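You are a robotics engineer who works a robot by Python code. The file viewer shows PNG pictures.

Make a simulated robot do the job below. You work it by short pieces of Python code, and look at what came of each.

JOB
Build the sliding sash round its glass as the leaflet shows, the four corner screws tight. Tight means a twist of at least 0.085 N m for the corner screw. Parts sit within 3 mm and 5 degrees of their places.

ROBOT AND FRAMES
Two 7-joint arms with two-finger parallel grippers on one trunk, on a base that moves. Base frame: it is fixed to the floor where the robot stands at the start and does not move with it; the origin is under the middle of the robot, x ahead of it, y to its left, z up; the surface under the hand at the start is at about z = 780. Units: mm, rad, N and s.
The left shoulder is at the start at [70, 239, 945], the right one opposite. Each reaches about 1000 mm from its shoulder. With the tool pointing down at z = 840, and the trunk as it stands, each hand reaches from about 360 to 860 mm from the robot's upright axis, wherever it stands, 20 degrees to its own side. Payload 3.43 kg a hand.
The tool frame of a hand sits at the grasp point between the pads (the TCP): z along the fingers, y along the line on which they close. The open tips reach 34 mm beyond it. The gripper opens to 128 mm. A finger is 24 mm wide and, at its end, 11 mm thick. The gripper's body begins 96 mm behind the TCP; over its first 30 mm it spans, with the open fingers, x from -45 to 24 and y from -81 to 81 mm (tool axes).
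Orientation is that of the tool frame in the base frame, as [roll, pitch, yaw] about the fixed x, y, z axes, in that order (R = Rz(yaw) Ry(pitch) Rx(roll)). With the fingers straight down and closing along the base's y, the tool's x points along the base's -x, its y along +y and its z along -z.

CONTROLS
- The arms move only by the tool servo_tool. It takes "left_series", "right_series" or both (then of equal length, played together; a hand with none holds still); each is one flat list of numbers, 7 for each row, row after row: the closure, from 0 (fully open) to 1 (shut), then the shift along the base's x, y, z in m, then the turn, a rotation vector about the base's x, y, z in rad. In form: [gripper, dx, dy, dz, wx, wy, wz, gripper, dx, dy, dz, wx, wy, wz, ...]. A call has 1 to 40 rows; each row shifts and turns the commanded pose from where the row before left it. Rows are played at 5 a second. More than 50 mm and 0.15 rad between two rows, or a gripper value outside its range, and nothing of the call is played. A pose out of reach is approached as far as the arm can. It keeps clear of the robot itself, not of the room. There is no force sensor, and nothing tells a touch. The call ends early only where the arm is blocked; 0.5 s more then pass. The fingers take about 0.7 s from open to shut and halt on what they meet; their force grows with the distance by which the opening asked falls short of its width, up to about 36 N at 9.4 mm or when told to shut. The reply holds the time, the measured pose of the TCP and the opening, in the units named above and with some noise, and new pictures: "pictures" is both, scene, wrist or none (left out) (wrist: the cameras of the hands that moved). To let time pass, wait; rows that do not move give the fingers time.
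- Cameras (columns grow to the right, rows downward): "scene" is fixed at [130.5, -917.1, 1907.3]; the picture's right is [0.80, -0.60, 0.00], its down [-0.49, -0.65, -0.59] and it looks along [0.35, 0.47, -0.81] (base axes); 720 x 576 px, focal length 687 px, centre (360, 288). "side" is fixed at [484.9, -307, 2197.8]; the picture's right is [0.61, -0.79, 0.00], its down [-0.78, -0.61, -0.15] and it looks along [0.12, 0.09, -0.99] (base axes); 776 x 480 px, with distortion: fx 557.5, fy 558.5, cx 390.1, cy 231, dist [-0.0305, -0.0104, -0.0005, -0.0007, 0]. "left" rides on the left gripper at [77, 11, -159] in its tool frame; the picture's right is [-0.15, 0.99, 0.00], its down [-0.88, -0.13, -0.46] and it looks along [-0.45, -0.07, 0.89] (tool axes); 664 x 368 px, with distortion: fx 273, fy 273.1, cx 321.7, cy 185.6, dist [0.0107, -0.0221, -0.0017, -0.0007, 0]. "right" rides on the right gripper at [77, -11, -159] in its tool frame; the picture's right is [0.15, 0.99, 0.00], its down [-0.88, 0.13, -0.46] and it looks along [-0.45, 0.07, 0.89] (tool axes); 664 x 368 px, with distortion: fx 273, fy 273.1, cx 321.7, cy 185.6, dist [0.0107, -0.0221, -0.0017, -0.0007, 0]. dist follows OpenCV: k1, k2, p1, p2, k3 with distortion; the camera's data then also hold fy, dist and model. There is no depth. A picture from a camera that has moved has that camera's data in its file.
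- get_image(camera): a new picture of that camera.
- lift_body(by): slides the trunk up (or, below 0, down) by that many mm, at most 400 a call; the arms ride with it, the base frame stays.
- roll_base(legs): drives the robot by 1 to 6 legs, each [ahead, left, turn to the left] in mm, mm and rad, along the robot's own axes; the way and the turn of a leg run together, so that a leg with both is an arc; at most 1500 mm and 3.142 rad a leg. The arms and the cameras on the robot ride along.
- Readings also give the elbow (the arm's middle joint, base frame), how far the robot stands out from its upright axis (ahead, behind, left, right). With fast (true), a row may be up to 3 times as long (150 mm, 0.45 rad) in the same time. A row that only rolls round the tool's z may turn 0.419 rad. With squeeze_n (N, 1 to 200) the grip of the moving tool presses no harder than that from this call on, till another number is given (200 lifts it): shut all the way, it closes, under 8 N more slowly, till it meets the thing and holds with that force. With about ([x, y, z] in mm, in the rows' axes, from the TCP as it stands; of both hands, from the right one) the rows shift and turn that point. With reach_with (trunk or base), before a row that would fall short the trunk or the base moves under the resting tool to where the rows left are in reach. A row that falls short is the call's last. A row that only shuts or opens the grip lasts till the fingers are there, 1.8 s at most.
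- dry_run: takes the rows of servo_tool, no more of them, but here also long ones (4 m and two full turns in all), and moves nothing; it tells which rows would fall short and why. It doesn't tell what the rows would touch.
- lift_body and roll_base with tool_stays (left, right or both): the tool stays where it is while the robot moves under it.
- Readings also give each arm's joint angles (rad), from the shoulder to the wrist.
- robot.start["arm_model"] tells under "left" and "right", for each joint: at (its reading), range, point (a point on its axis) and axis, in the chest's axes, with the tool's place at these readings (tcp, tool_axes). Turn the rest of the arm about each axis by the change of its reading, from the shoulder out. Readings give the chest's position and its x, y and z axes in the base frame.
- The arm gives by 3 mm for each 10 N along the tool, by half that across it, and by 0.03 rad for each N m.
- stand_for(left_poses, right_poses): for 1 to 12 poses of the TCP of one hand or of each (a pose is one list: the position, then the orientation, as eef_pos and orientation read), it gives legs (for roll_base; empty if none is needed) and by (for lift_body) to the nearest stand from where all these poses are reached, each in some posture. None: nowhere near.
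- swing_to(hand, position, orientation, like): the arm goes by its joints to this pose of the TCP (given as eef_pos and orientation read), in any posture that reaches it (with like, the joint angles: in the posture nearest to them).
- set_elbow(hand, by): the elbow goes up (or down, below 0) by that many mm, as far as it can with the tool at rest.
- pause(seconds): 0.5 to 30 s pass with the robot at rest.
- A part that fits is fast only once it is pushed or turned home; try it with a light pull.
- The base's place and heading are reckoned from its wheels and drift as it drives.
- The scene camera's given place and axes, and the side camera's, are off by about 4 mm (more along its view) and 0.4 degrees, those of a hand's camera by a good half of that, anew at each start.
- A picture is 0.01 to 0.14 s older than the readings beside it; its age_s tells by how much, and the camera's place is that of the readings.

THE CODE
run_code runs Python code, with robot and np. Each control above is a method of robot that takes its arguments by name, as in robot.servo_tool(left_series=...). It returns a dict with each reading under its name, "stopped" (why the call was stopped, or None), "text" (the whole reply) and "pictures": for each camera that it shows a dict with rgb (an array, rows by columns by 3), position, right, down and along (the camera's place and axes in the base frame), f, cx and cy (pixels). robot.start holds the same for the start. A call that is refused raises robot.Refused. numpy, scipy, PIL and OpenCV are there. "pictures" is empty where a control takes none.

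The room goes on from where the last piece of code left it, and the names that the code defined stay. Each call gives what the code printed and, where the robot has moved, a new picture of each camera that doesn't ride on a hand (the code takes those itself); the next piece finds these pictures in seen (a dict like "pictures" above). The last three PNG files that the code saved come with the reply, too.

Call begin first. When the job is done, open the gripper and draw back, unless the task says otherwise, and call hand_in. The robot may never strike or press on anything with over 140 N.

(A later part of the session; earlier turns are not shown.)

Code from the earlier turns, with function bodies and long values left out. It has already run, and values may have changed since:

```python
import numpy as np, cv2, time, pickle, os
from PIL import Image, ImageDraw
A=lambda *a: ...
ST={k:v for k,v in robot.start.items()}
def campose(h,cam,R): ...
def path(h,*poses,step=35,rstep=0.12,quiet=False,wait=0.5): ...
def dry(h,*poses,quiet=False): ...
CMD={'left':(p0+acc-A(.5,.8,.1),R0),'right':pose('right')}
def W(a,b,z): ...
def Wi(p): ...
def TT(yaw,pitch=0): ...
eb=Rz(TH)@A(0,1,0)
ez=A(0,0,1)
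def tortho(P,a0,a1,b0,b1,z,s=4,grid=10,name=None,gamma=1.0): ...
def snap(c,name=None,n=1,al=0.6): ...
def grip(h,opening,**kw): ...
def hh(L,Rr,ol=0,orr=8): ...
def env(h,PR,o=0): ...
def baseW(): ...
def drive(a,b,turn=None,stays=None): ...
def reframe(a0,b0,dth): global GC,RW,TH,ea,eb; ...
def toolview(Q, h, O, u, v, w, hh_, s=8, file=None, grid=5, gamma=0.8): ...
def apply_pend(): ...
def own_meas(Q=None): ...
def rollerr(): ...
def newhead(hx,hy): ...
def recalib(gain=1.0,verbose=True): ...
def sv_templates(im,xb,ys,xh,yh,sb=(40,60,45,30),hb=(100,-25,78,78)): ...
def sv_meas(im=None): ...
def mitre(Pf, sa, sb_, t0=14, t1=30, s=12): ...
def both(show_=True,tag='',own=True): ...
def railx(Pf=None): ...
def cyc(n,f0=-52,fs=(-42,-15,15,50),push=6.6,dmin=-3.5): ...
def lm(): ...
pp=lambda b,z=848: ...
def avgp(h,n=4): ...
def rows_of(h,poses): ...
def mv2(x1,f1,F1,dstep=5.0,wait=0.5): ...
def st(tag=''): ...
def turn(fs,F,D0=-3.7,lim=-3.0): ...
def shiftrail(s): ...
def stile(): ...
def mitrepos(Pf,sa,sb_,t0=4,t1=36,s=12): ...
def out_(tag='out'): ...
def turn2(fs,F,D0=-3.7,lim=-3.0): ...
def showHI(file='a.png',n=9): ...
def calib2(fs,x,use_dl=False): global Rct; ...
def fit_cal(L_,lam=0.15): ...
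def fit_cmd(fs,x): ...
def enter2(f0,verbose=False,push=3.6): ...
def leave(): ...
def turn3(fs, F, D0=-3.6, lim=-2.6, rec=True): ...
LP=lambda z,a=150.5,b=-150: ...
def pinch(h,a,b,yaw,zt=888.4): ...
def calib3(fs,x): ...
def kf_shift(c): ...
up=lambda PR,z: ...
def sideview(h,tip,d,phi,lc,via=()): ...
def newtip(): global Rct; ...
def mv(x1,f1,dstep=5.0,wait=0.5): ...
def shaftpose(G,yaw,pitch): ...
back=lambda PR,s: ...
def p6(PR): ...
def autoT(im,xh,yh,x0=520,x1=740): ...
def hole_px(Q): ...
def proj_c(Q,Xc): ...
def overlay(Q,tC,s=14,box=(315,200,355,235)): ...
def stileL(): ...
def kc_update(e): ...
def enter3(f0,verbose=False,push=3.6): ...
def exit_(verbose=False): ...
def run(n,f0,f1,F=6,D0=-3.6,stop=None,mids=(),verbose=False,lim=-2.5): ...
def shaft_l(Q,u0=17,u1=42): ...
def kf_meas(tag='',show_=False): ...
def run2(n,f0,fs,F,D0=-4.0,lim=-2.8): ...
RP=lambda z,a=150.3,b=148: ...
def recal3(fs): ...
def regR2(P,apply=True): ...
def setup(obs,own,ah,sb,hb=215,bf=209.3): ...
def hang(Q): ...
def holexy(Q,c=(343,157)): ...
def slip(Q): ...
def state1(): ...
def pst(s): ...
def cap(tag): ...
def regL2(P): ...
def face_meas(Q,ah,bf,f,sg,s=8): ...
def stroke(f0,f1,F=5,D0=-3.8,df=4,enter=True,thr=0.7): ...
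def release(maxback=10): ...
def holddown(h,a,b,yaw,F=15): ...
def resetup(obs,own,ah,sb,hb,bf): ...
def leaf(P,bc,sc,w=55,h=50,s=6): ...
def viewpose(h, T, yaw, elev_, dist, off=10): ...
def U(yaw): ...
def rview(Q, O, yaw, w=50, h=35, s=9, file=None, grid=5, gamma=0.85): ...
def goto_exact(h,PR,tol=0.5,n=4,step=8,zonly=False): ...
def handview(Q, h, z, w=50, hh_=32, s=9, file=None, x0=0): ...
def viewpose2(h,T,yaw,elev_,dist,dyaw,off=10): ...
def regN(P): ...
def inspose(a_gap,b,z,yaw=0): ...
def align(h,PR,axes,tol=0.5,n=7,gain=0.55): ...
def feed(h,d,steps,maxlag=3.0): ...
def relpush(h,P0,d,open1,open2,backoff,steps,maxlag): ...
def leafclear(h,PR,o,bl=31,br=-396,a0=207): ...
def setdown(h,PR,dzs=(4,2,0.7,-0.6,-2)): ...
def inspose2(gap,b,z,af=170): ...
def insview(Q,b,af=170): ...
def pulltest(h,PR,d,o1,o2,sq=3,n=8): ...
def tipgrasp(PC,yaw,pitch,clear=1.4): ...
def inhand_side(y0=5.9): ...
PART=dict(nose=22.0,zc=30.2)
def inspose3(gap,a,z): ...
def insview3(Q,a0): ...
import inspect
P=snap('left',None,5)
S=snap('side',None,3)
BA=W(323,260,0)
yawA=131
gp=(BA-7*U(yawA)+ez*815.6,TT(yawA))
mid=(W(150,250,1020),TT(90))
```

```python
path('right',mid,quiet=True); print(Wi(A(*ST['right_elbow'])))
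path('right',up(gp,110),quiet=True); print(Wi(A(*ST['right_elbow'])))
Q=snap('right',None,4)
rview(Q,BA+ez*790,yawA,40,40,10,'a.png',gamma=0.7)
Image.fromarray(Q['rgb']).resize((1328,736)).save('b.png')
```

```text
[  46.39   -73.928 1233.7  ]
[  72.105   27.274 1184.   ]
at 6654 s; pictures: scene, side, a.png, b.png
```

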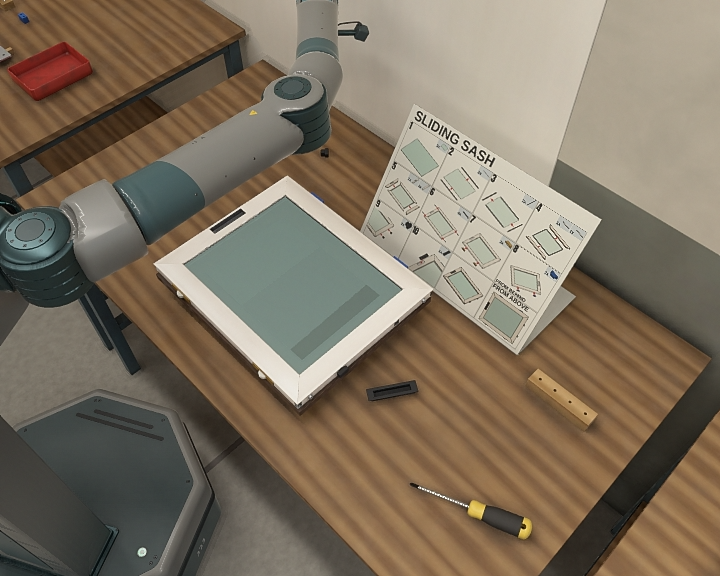

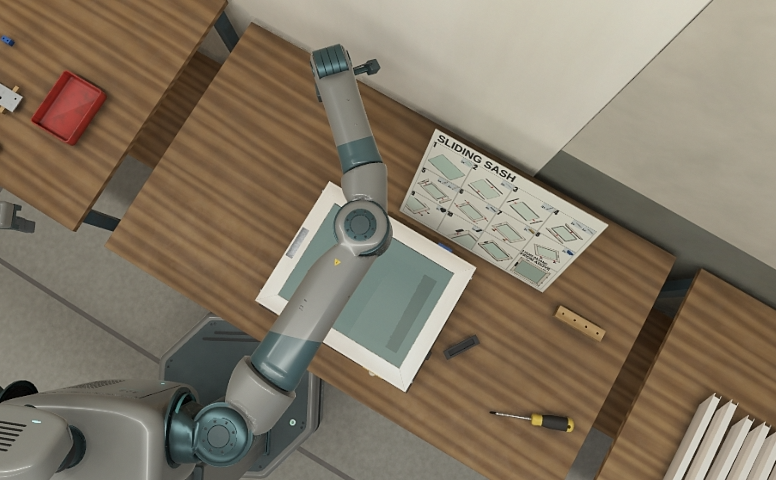

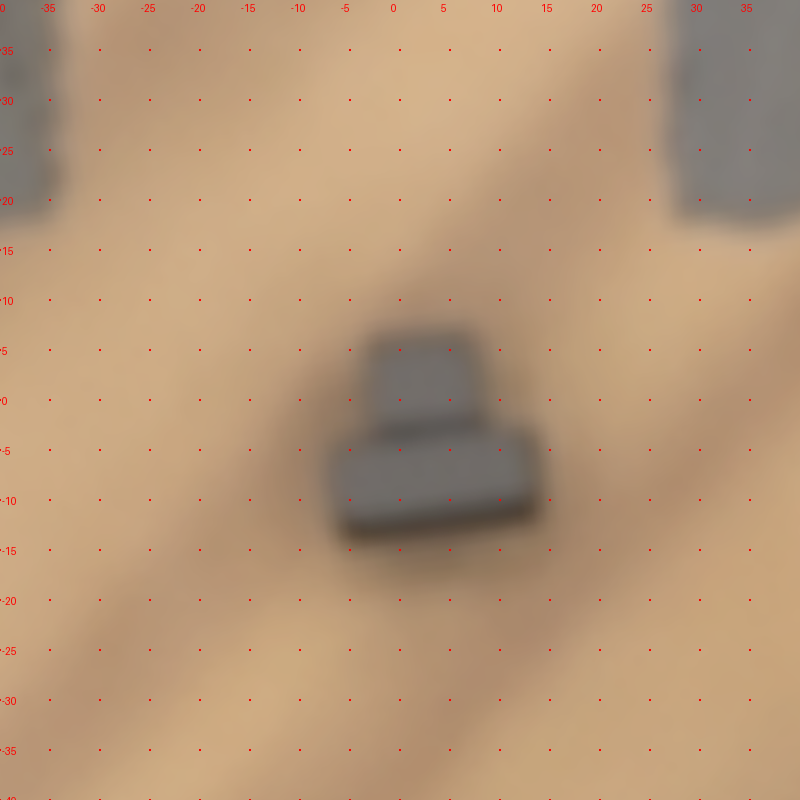

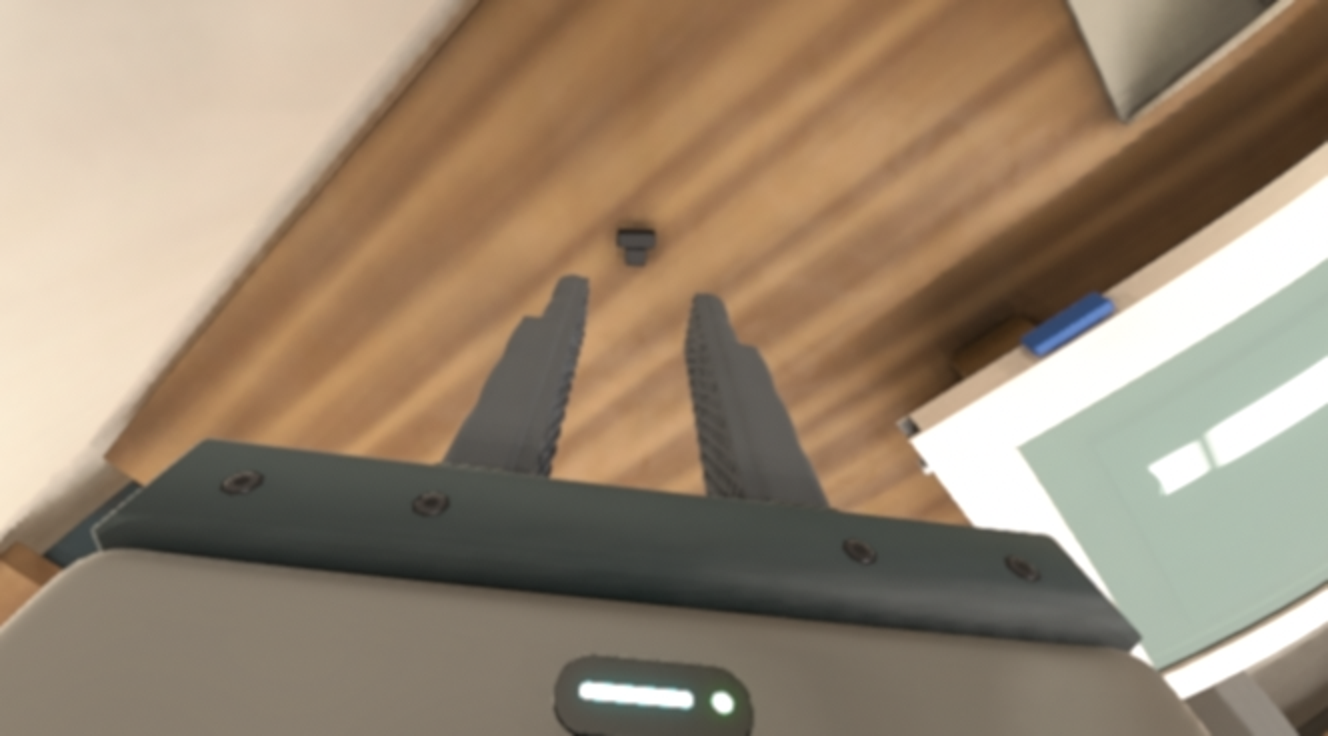

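```python
BA=BA+2.4*np.cross(U(yawA),ez)-7.2*U(yawA); yawA=136.5
gp=(BA-7*U(yawA)+ez*815.6,TT(yawA))
print(dry('right',up(gp,25),gp))
path('right',up(gp,25),quiet=True,step=20)
Q=snap('right',None,4)
rview(Q,BA+ez*790.5,yawA,30,30,14,'a.png',gamma=0.7); print(avgp('right',2),Wi(gp[0]))
```

```text
2 rows: every row is in reach
True
[336.43 253.79 842.55] [334.613 251.322 815.6  ]
at 6657 s; pictures: scene, side, a.png
```

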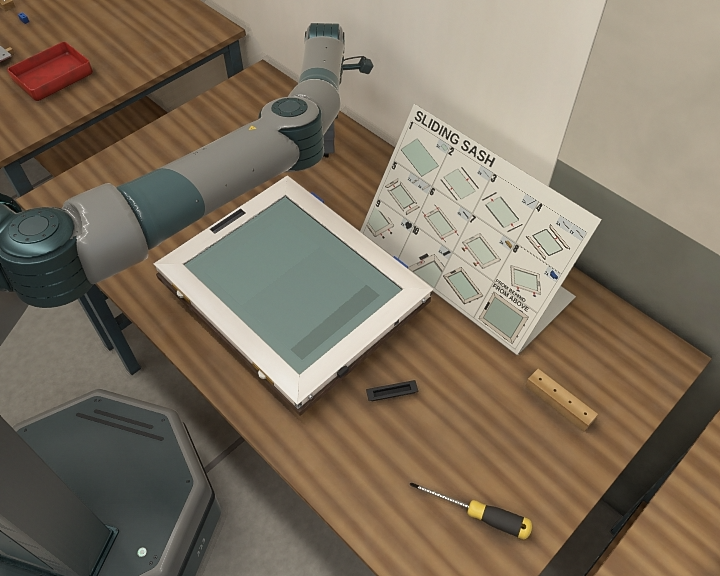

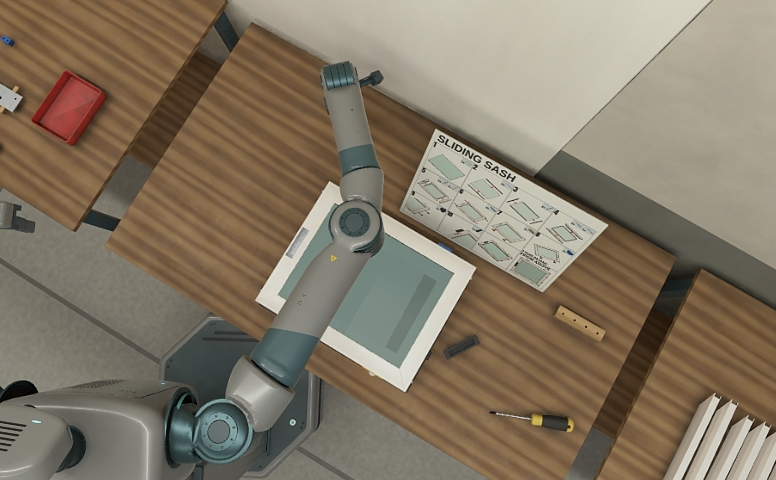

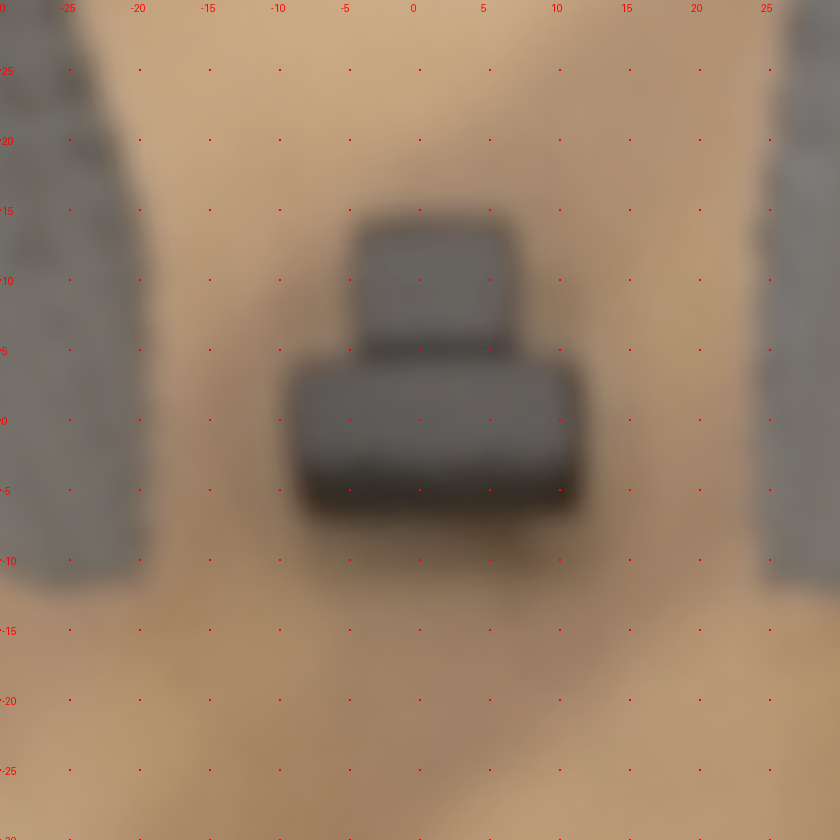

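```python
align('right',up(gp,8),[0,1],tol=0.7,n=4)
p=align('right',gp,[0,1,2],tol=0.6,n=4); GZA=p[2]
grip('right',26); grip('right',0,squeeze_n=6); grip('right',0,squeeze_n=200); print(avgp('right',2))
path('right',up(CMD['right'],20),quiet=True,step=8); path('right',up(gp,120),quiet=True)
Q=snap('right',None,4)
toolview(Q,'right',A(0,0,24.5),A(0,-1,0),A(-1,0,0),25,28,s=14,file='a.png',grid=5,gamma=0.7); print(ST['right_opening'])
```

```text
right at [335.1  251.51 823.7 ] err [0.49 0.19 0.1 ] 0
right at [334.87 251.18 815.5 ] err [ 0.26 -0.14 -0.1 ] 1
right opening 25.7
right opening 21.7
right opening 20.9
[333.15 251.09 816.7 ]
20.9
at 6674 s; pictures: scene, side, a.png
```

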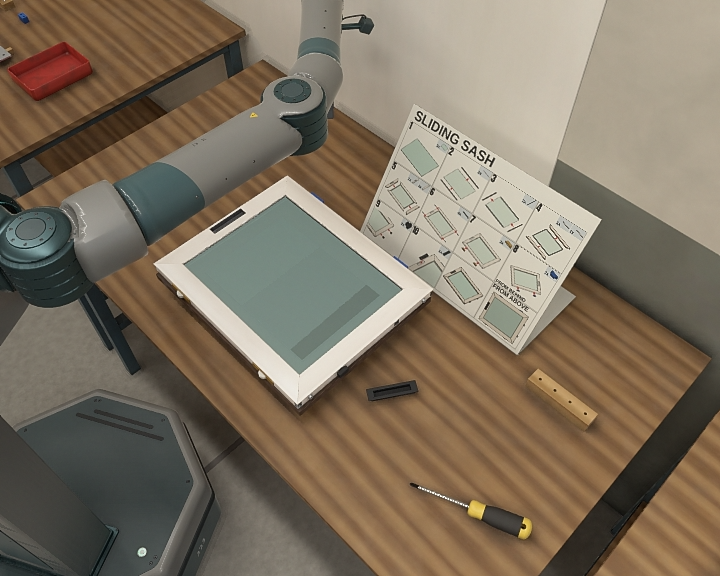

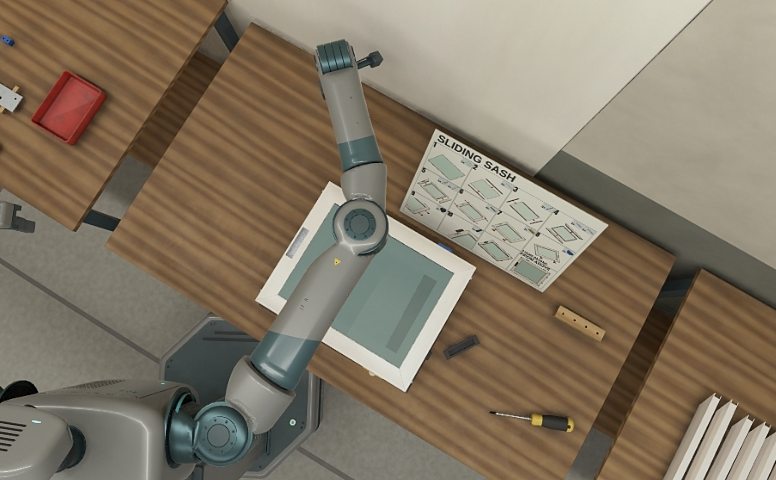

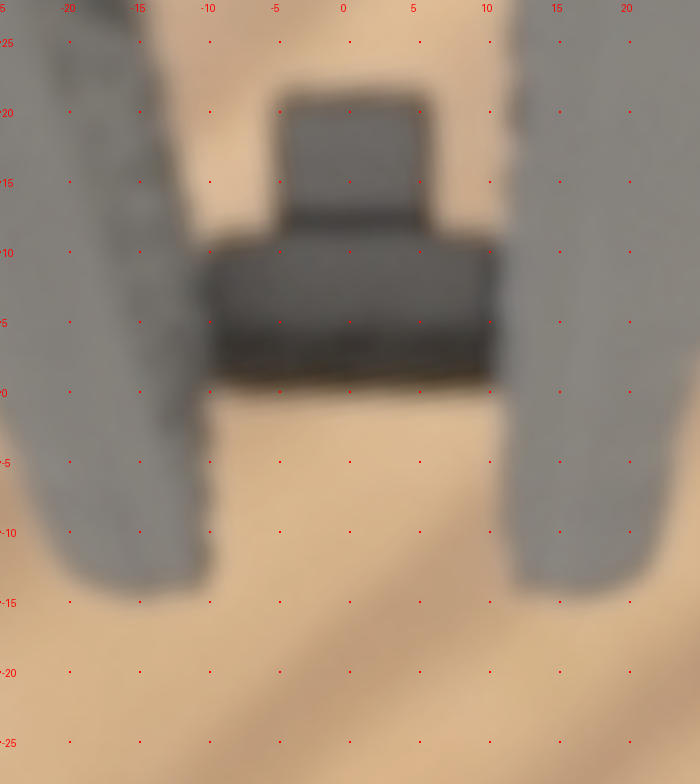

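```python
path('right',mid,(W(-14,239,1080),TT(50)),quiet=True)
drive(-590,230,0)
drive(-585,-185,0)
print(ST['chest position'],ST['right_opening'])
```

```text
drive None [-587.3  232.2   -0.3] L [-143.  482. 1082.] R [-128.  -13. 1083.]
drive None [-586.7 -185.9   -0.4] L [-138.   63. 1082.] R [-124. -430. 1083.]
[-82.9, -474.0, 1174.8] 20.9
at 6684 s; pictures: scene, side
```

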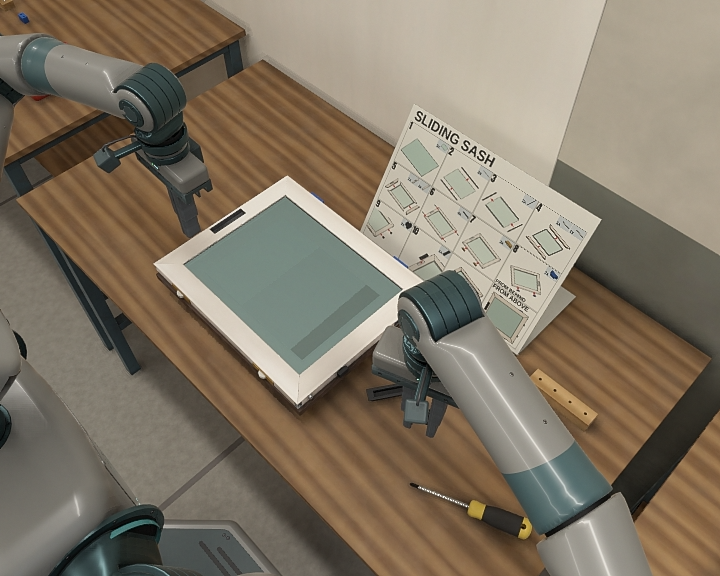

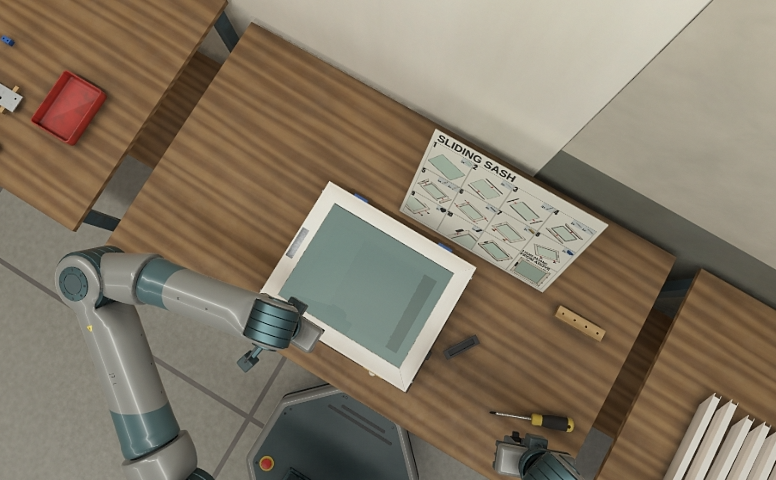

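```python
path('right',(W(-100,-520,1060),TT(0)),quiet=True)
lp=campose('left',W(0,-120,1160),TT(-90,-5)); print(hh(lp,CMD['right'],0,21),dry('left',(W(-60,0,1030),TT(-45)),lp))
path('left',(W(-60,0,1030),TT(-45)),lp,quiet=True)
P=snap('left',None,4); c,N=regR2(P)
tortho(P,-190,190,-240,-140,858.2,s=3,grid=20,name='a.png')
```

```text
4 rows: every row is in reach
182.2 True
[  -0.004 -210.907] 0.026314436802312362 -170.83594872629632
at 6689 s; pictures: scene, side, a.png
```

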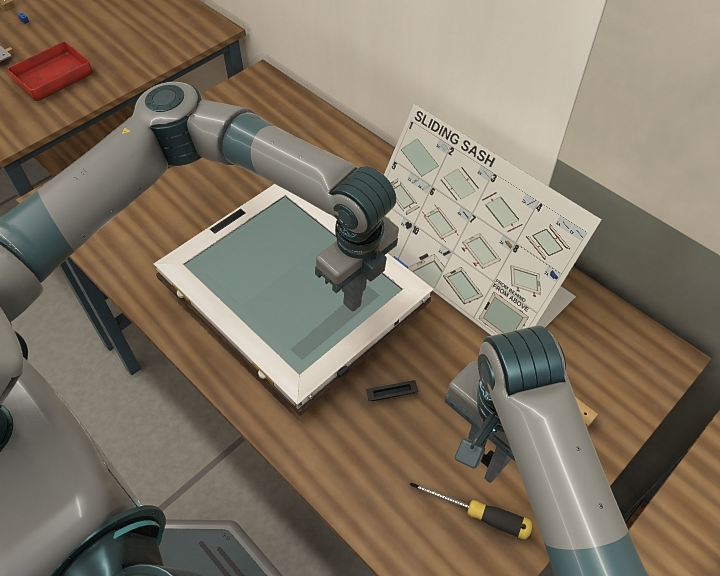

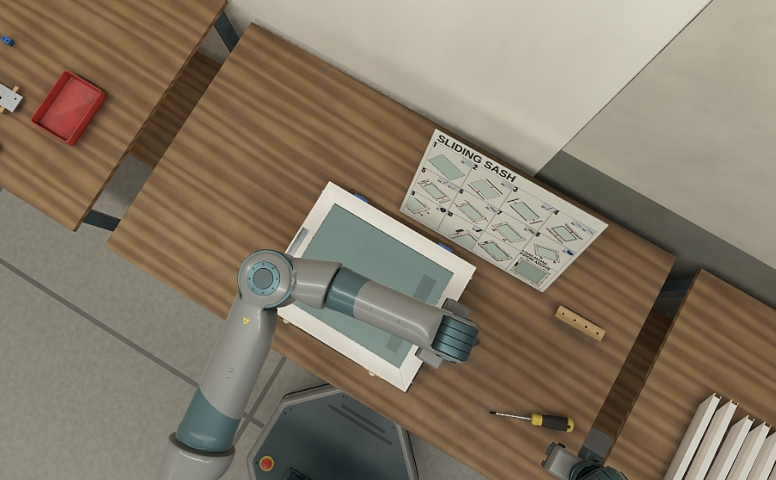

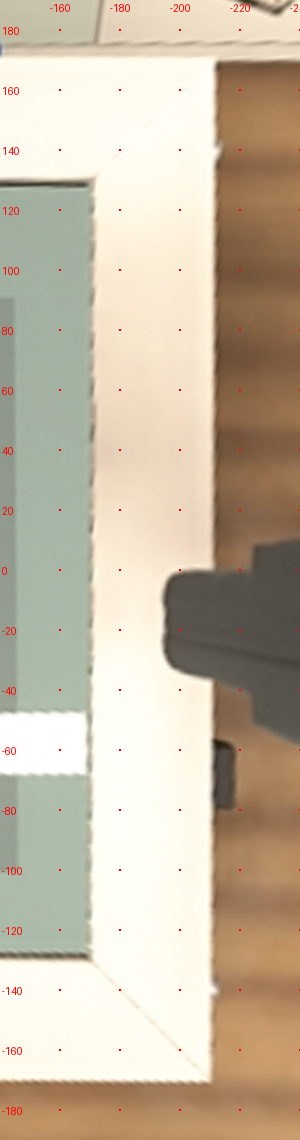

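```python
reframe(N+170-145*c[0],c[1]+209.6,np.degrees(c[0]))
path('left',(W(-60,0,1030),TT(-45)),quiet=True)
inhand_side()
```

```text
GC [ 478.818 -237.982    0.   ] TH 5.266019330048013
4 rows: every row is in reach
32.4 {'table': 177, 'sash': 99, 'block': 224, 'leaf': 217} True
at 6705 s; pictures: scene, side, a.png
```

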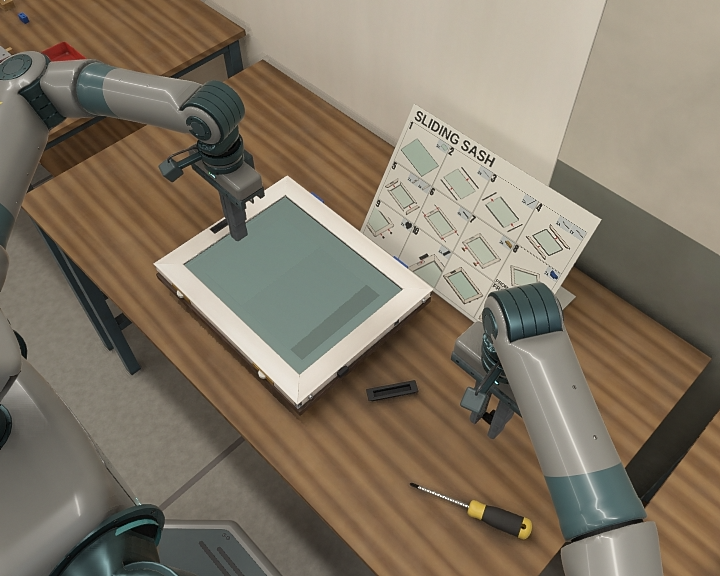

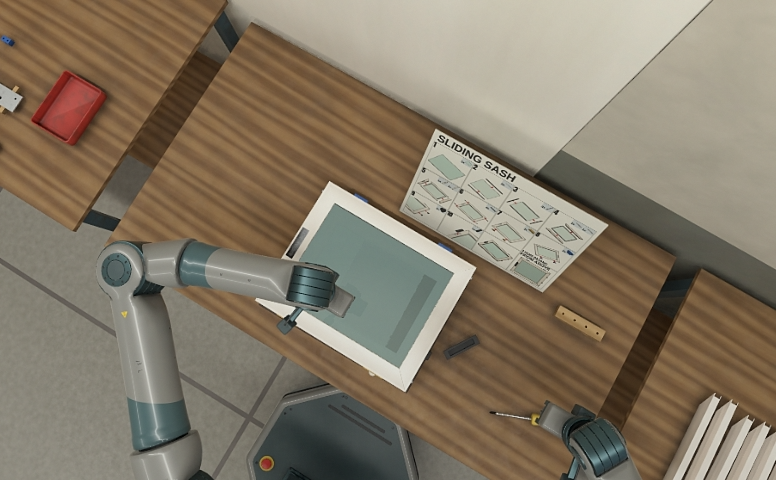

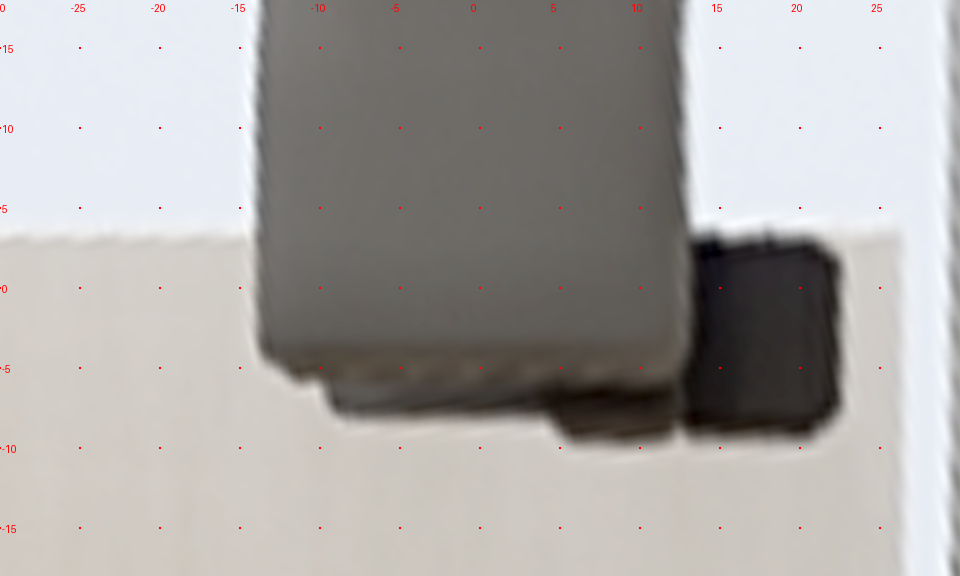

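```python
PART.update(nose=22.3,zc=29.8)
path('left',(W(72,189,960),TT(0)),(W(72,189,905),TT(0)),quiet=True)
holddown('left',72,189,0,F=28)
ip=inspose3(10,68,849.5); print(leafclear('right',ip,21),dry('right',(W(60,-330,1000),TT(90)),up(ip,60),ip))
path('right',(W(60,-330,1000),TT(90)),up(ip,60),quiet=True); path('right',ip,quiet=True,step=15)
align('right',ip,[0,2],tol=0.7,n=4)
Q=snap('right',None,4); insview3(Q,68)
```

```text
897.0 [ 72.9  189.69 897.8 ]
894.5 [ 72.25 189.2  893.45]
892.0 [ 70.63 190.1  892.1 ]
889.5 [ 70.73 190.09 892.1 ]
888.0 [ 70.73 190.09 892.1 ]
886.5 [ 70.63 190.1  892.  ]
885.0 [ 70.73 190.09 892.  ]
883.5 [ 70.73 190.09 892.  ]
882.0 [ 70.73 190.09 892.  ]
6 rows: every row is in reach
(132.1, 154) True
right at [  67.63 -241.19  878.6 ] err [-0.37  0.71 -0.7 ] 2
at 6739 s; pictures: scene, side, a.png
```

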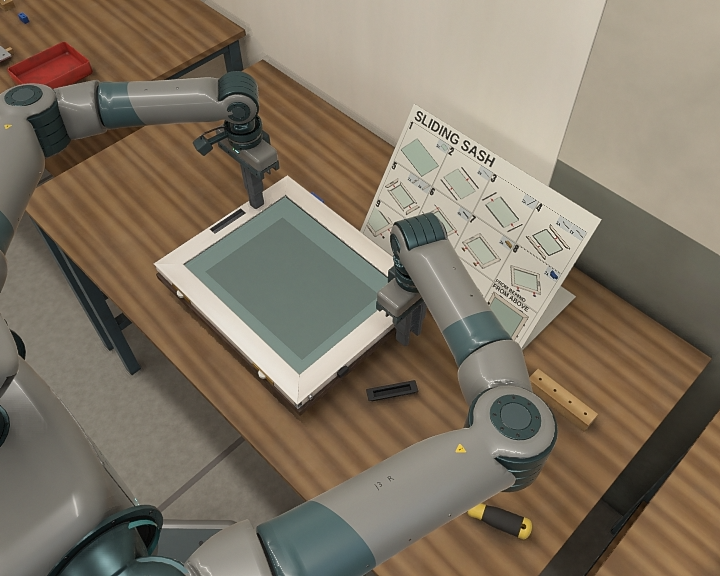

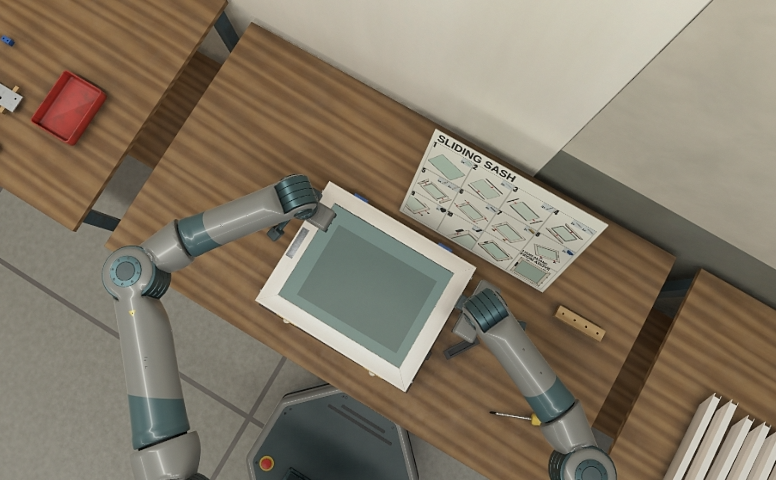

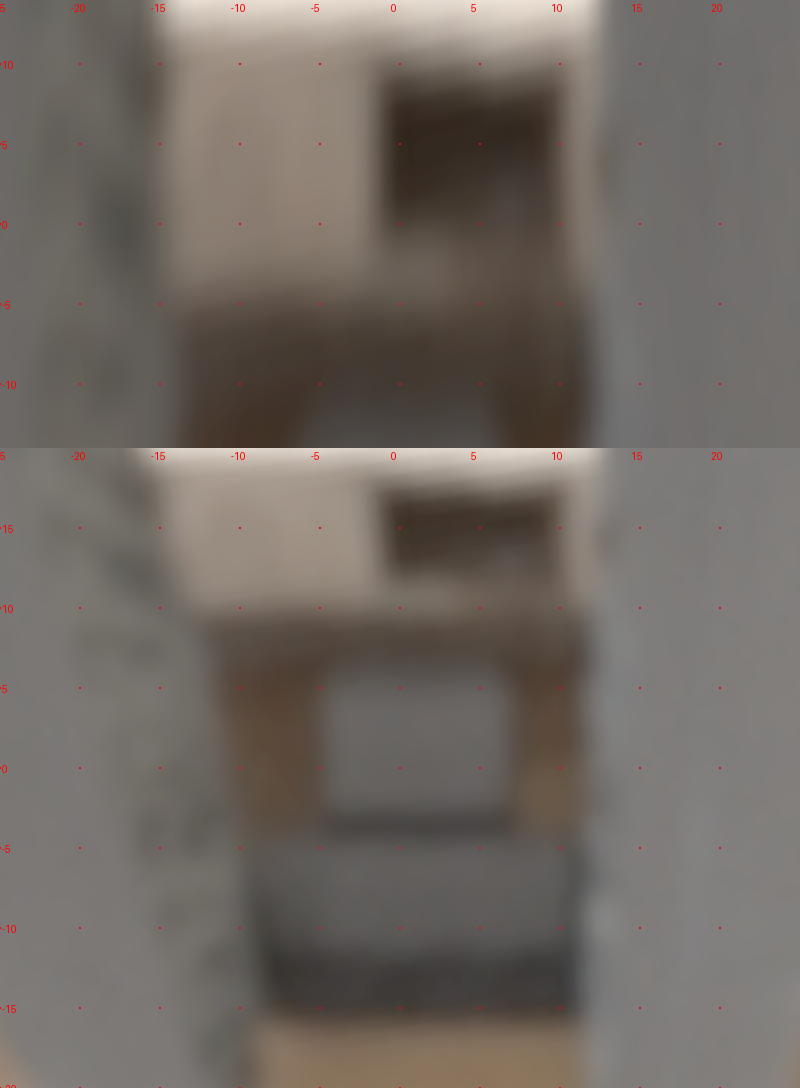

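```python
align('right',inspose3(3,70.9,849.5),[0,2],tol=0.55)
Q=snap('right',None,4); insview3(Q,70.9)
```

```text
right at [  71.06 -235.53  879.5 ] err [ 0.16 -0.63  0.2 ] 3
at 6746 s; pictures: scene, side, a.png
```

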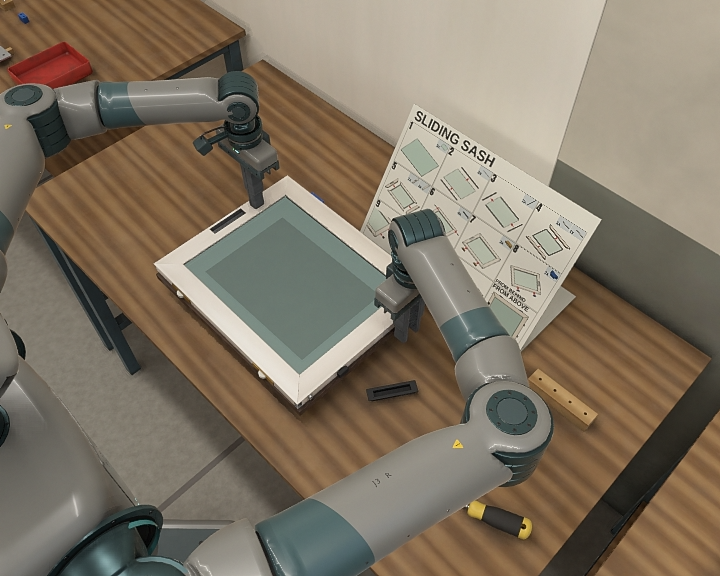

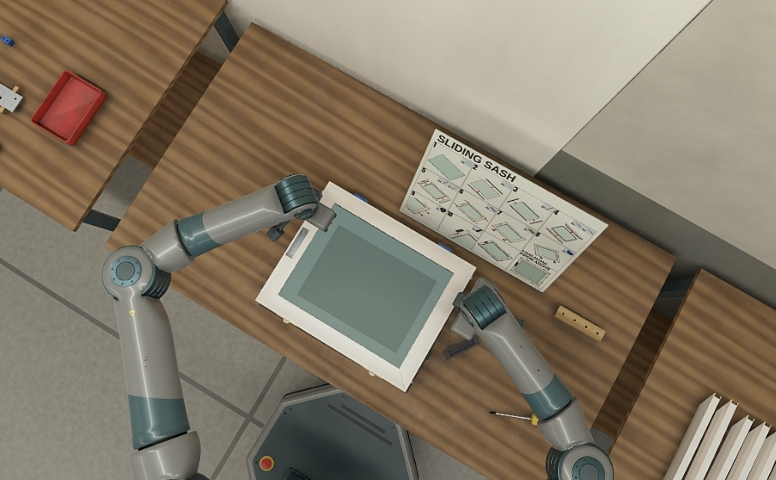

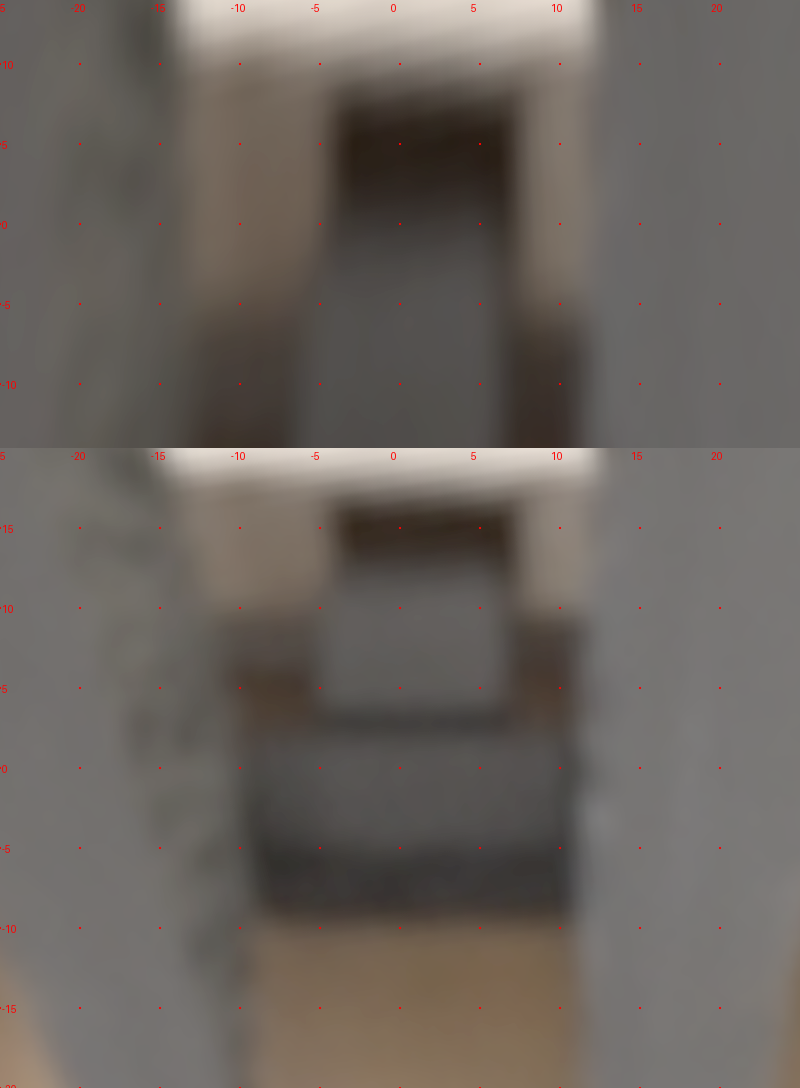

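```python
ok=feed('right',eb,[4.5,2.5,2.5,2],maxlag=2.4); print(ok)
Q=snap('right',None,3); insview3(Q,70.9)
```

```text
feed 4.5 [  69.86 -230.1   879.6 ] lag 0.4 20.9
feed 2.5 [  71.6 -227.5  878.6] lag 0.3 20.9
feed 2.5 [  71.41 -225.22  879.1 ] lag 0.5 20.9
feed 2 [  70.9  -223.12  878.7 ] lag 0.4 20.9
True
at 6756 s; pictures: scene, side, a.png
```

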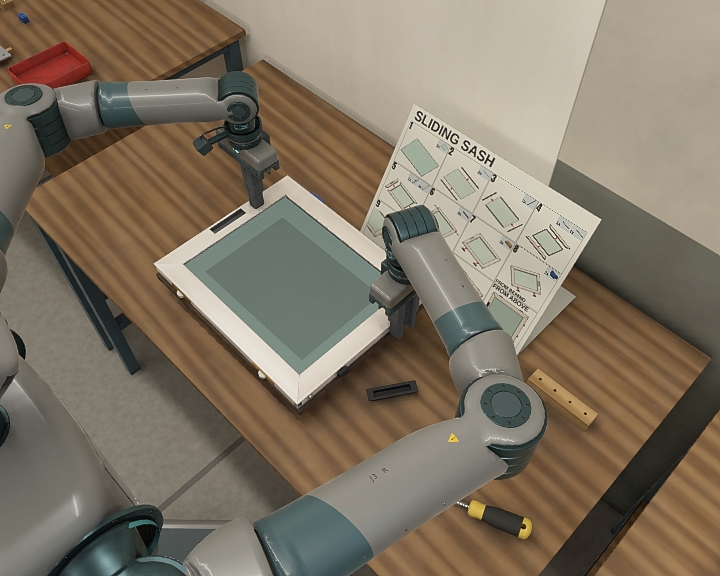

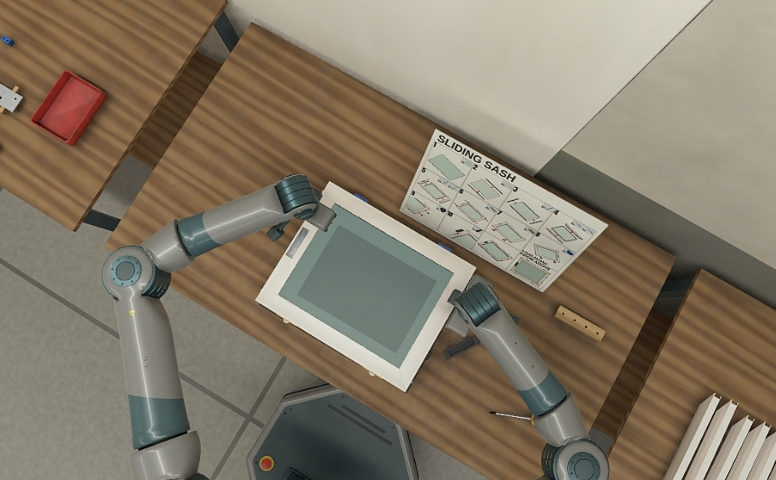

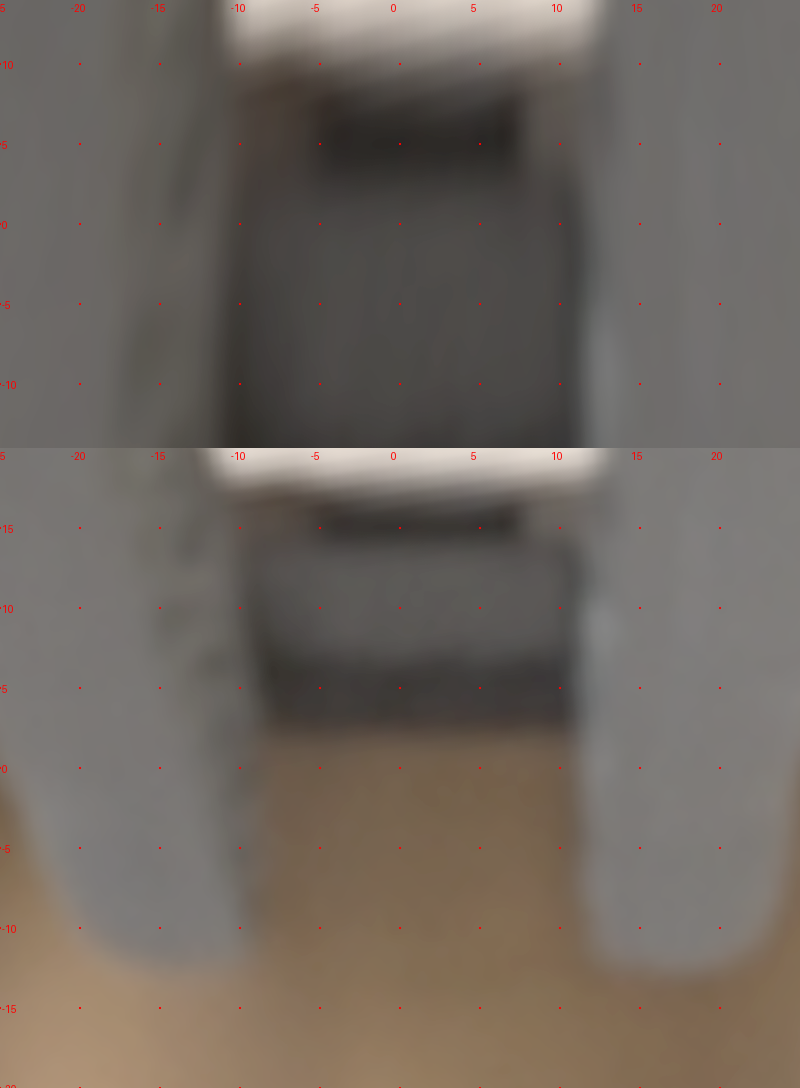

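```python
ok=feed('right',eb,[1.5,1.2,1.2],maxlag=1.8); print(ok)
path('right',(CMD['right'][0]-eb*1.6,CMD['right'][1]),quiet=True,step=2)
grip('right',27); grip('right',34)
path('right',(W(70.5,-243,880),TT(90)),quiet=True,step=8)
grip('right',5)
align('right',(W(70.5,-235,879.5),TT(90)),[0,2],tol=0.8,n=3)
ok=feed('right',eb,[3,2,1.5,1.5,1.2,1.2],maxlag=4.3); print(ok)
Q=snap('right',None,3); insview3(Q,70.9); print(avgp('left',1))
```

```text
feed 1.5 [  71.29 -221.7   880.1 ] lag 1.3 20.9
feed 1.2 [  70.18 -221.14  880.  ] lag 1.1 20.9
feed 1.2 [  70.2  -220.89  879.75] lag 2.1 20.9
False
right opening 27.0
right opening 34.0
right opening 5.6
right at [  70.15 -235.15  878.7 ] err [-0.35 -0.15 -0.8 ] 0
feed 3 [  69.92 -233.82  880.2 ] lag 2.4 5.6
feed 2 [  69.83 -231.5   879.9 ] lag 2.1 5.6
feed 1.5 [  69.91 -229.5   880.  ] lag 1.6 5.6
feed 1.5 [  69.8  -229.59  880.1 ] lag 3.2 5.8
feed 1.2 [  69.71 -229.48  880.2 ] lag 4.3 5.8
False
[ 70.93 190.08 892.  ]
at 6782 s; pictures: scene, side, a.png
```

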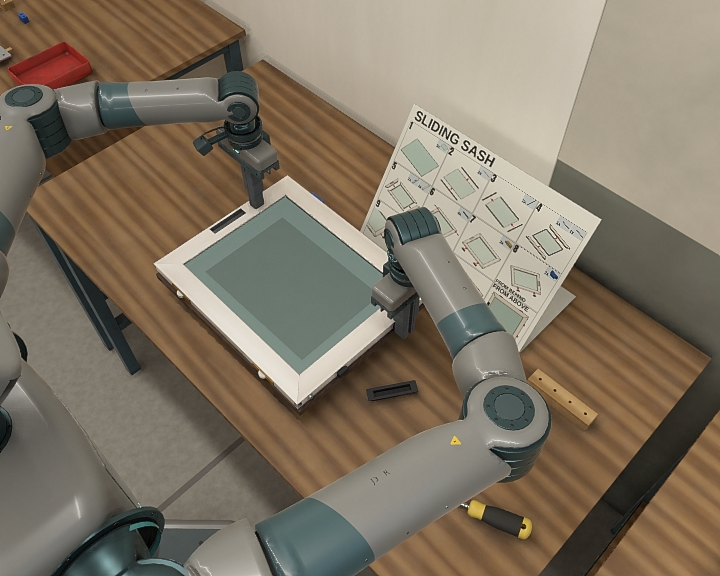

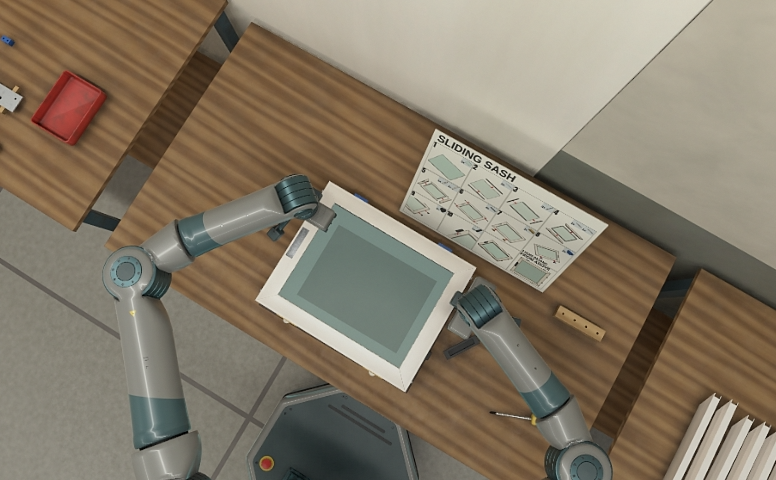

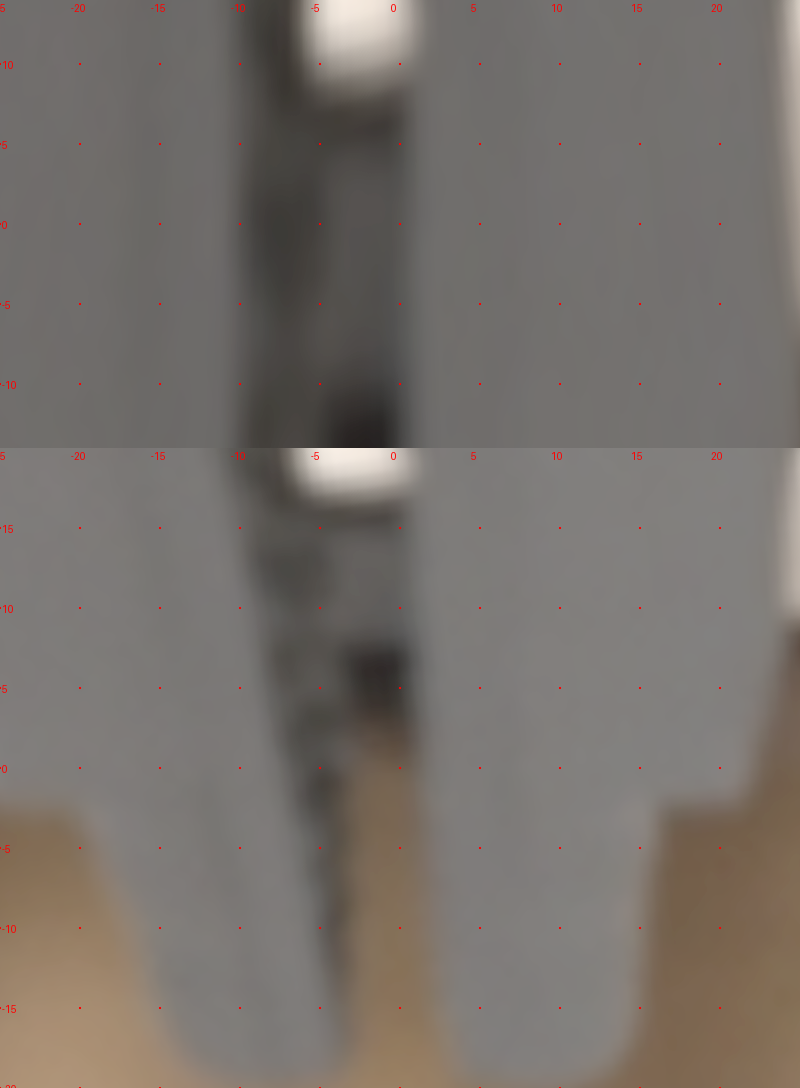

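```python
feed('right',eb,[1.2],maxlag=6)
path('right',(W(70.5,-237,879.5),TT(90)),quiet=True,step=4)
grip('right',34)
pulltest('right',(W(70.5,-223.5,879),TT(90)),eb,25,34)
Q=snap('right',None,3); insview3(Q,70.9)
```

```text
feed 1.2 [  69.84 -229.19  880.2 ] lag 5.2 5.8
right opening 33.3
right at [  69.37 -223.43  879.35] err [-1.13  0.07  0.35] 0
right opening 24.6
right opening 21.7
[  69.78 -223.36  879.  ]
[  69.6 -223.9  879. ] lag -0.9 21.8
[  70.4 -226.1  879.4] lag -0.6 21.6
[  70.3 -228.7  879.4] lag -0.0 21.7
[  69.7 -232.   877.9] lag 1.2 0.2
right opening 34.1
at 6801 s; pictures: scene, side, a.png
```

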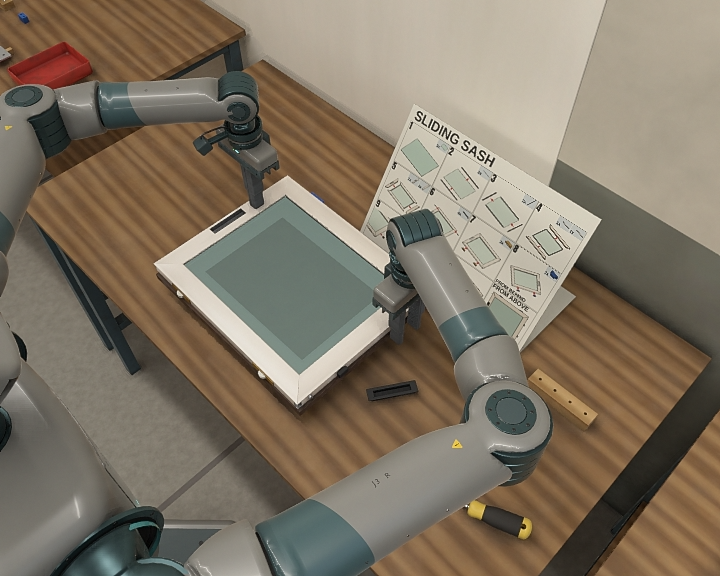

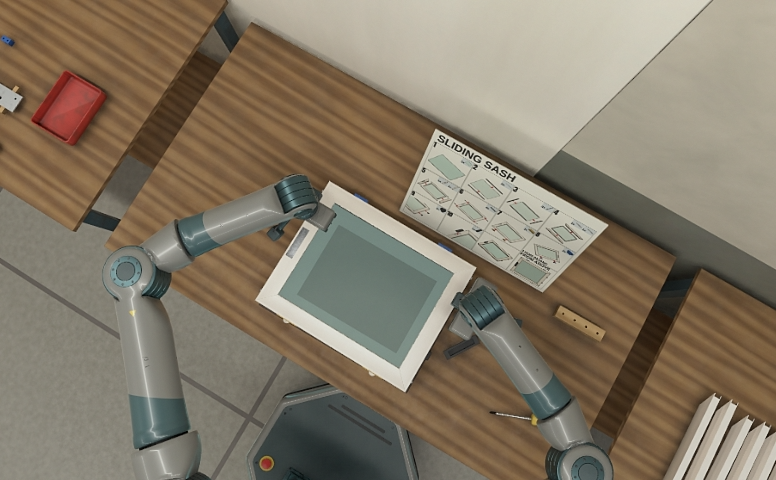

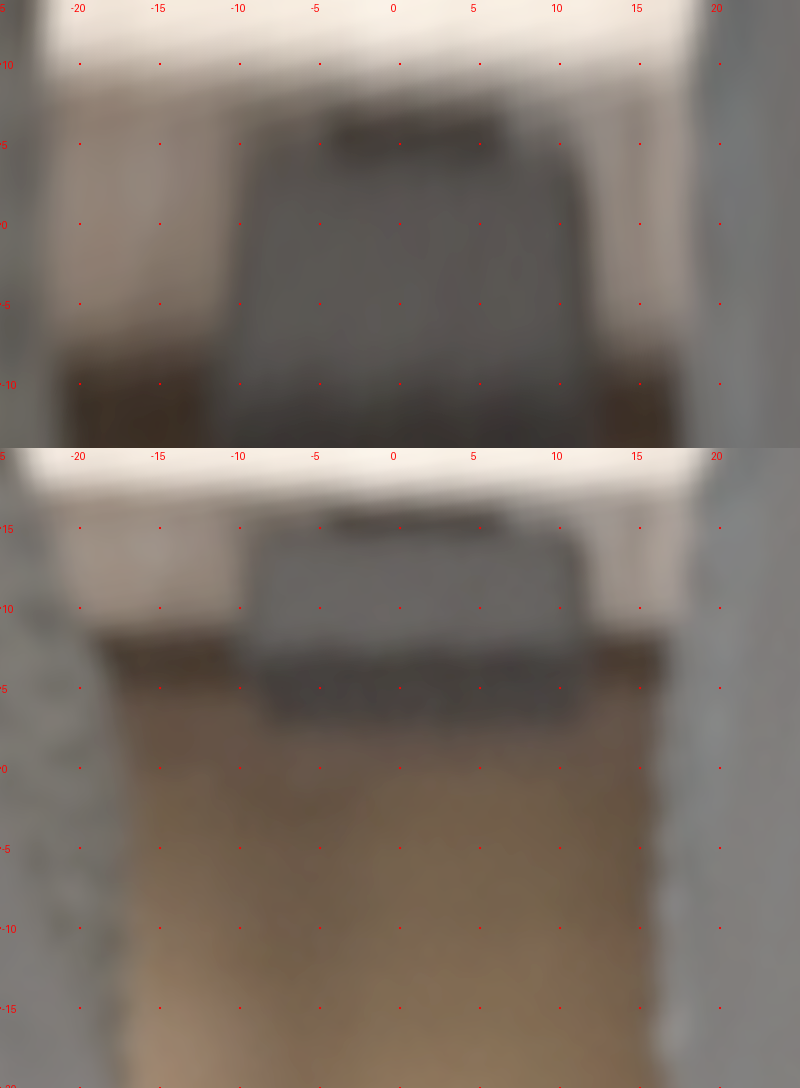

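```python
path('right',(W(70,-250,880),TT(90)),quiet=True,step=8)
path('right',(W(60,-270,1000),TT(90)),(W(-20,-430,1040),TT(45)),(W(-100,-560,1060),TT(0)),quiet=True)
path('left',up(CMD['left'],16),step=6,quiet=True); path('left',(W(72,189,1000),TT(0)),quiet=True)
lp=campose('left',W(60,-211,1095),TT(-90,-8))
print(Wi(lp[0]),dry('left',(W(0,0,1020),TT(-45)),lp), hh(lp,CMD['right'],0,34),leafclear('left',lp,0))
path('left',(W(0,0,1020),TT(-45)),lp,quiet=True)
P=snap('left',None,5); PULLPIC2=P
rview(P,W(69,-209.6,856),90,30,20,16,'a.png',gamma=0.7)
Image.fromarray(P['rgb']).resize((1328,736)).save('b.png')
tortho(P,-70,50,-325,-225,795,s=8,grid=10,name='c.png',gamma=0.7)
```

```text
5 rows: every row is in reach
[  49.    -265.122  926.831] True 136.5 (180.9, 135)
at 6814 s; pictures: scene, side, a.png, b.png, c.png
```

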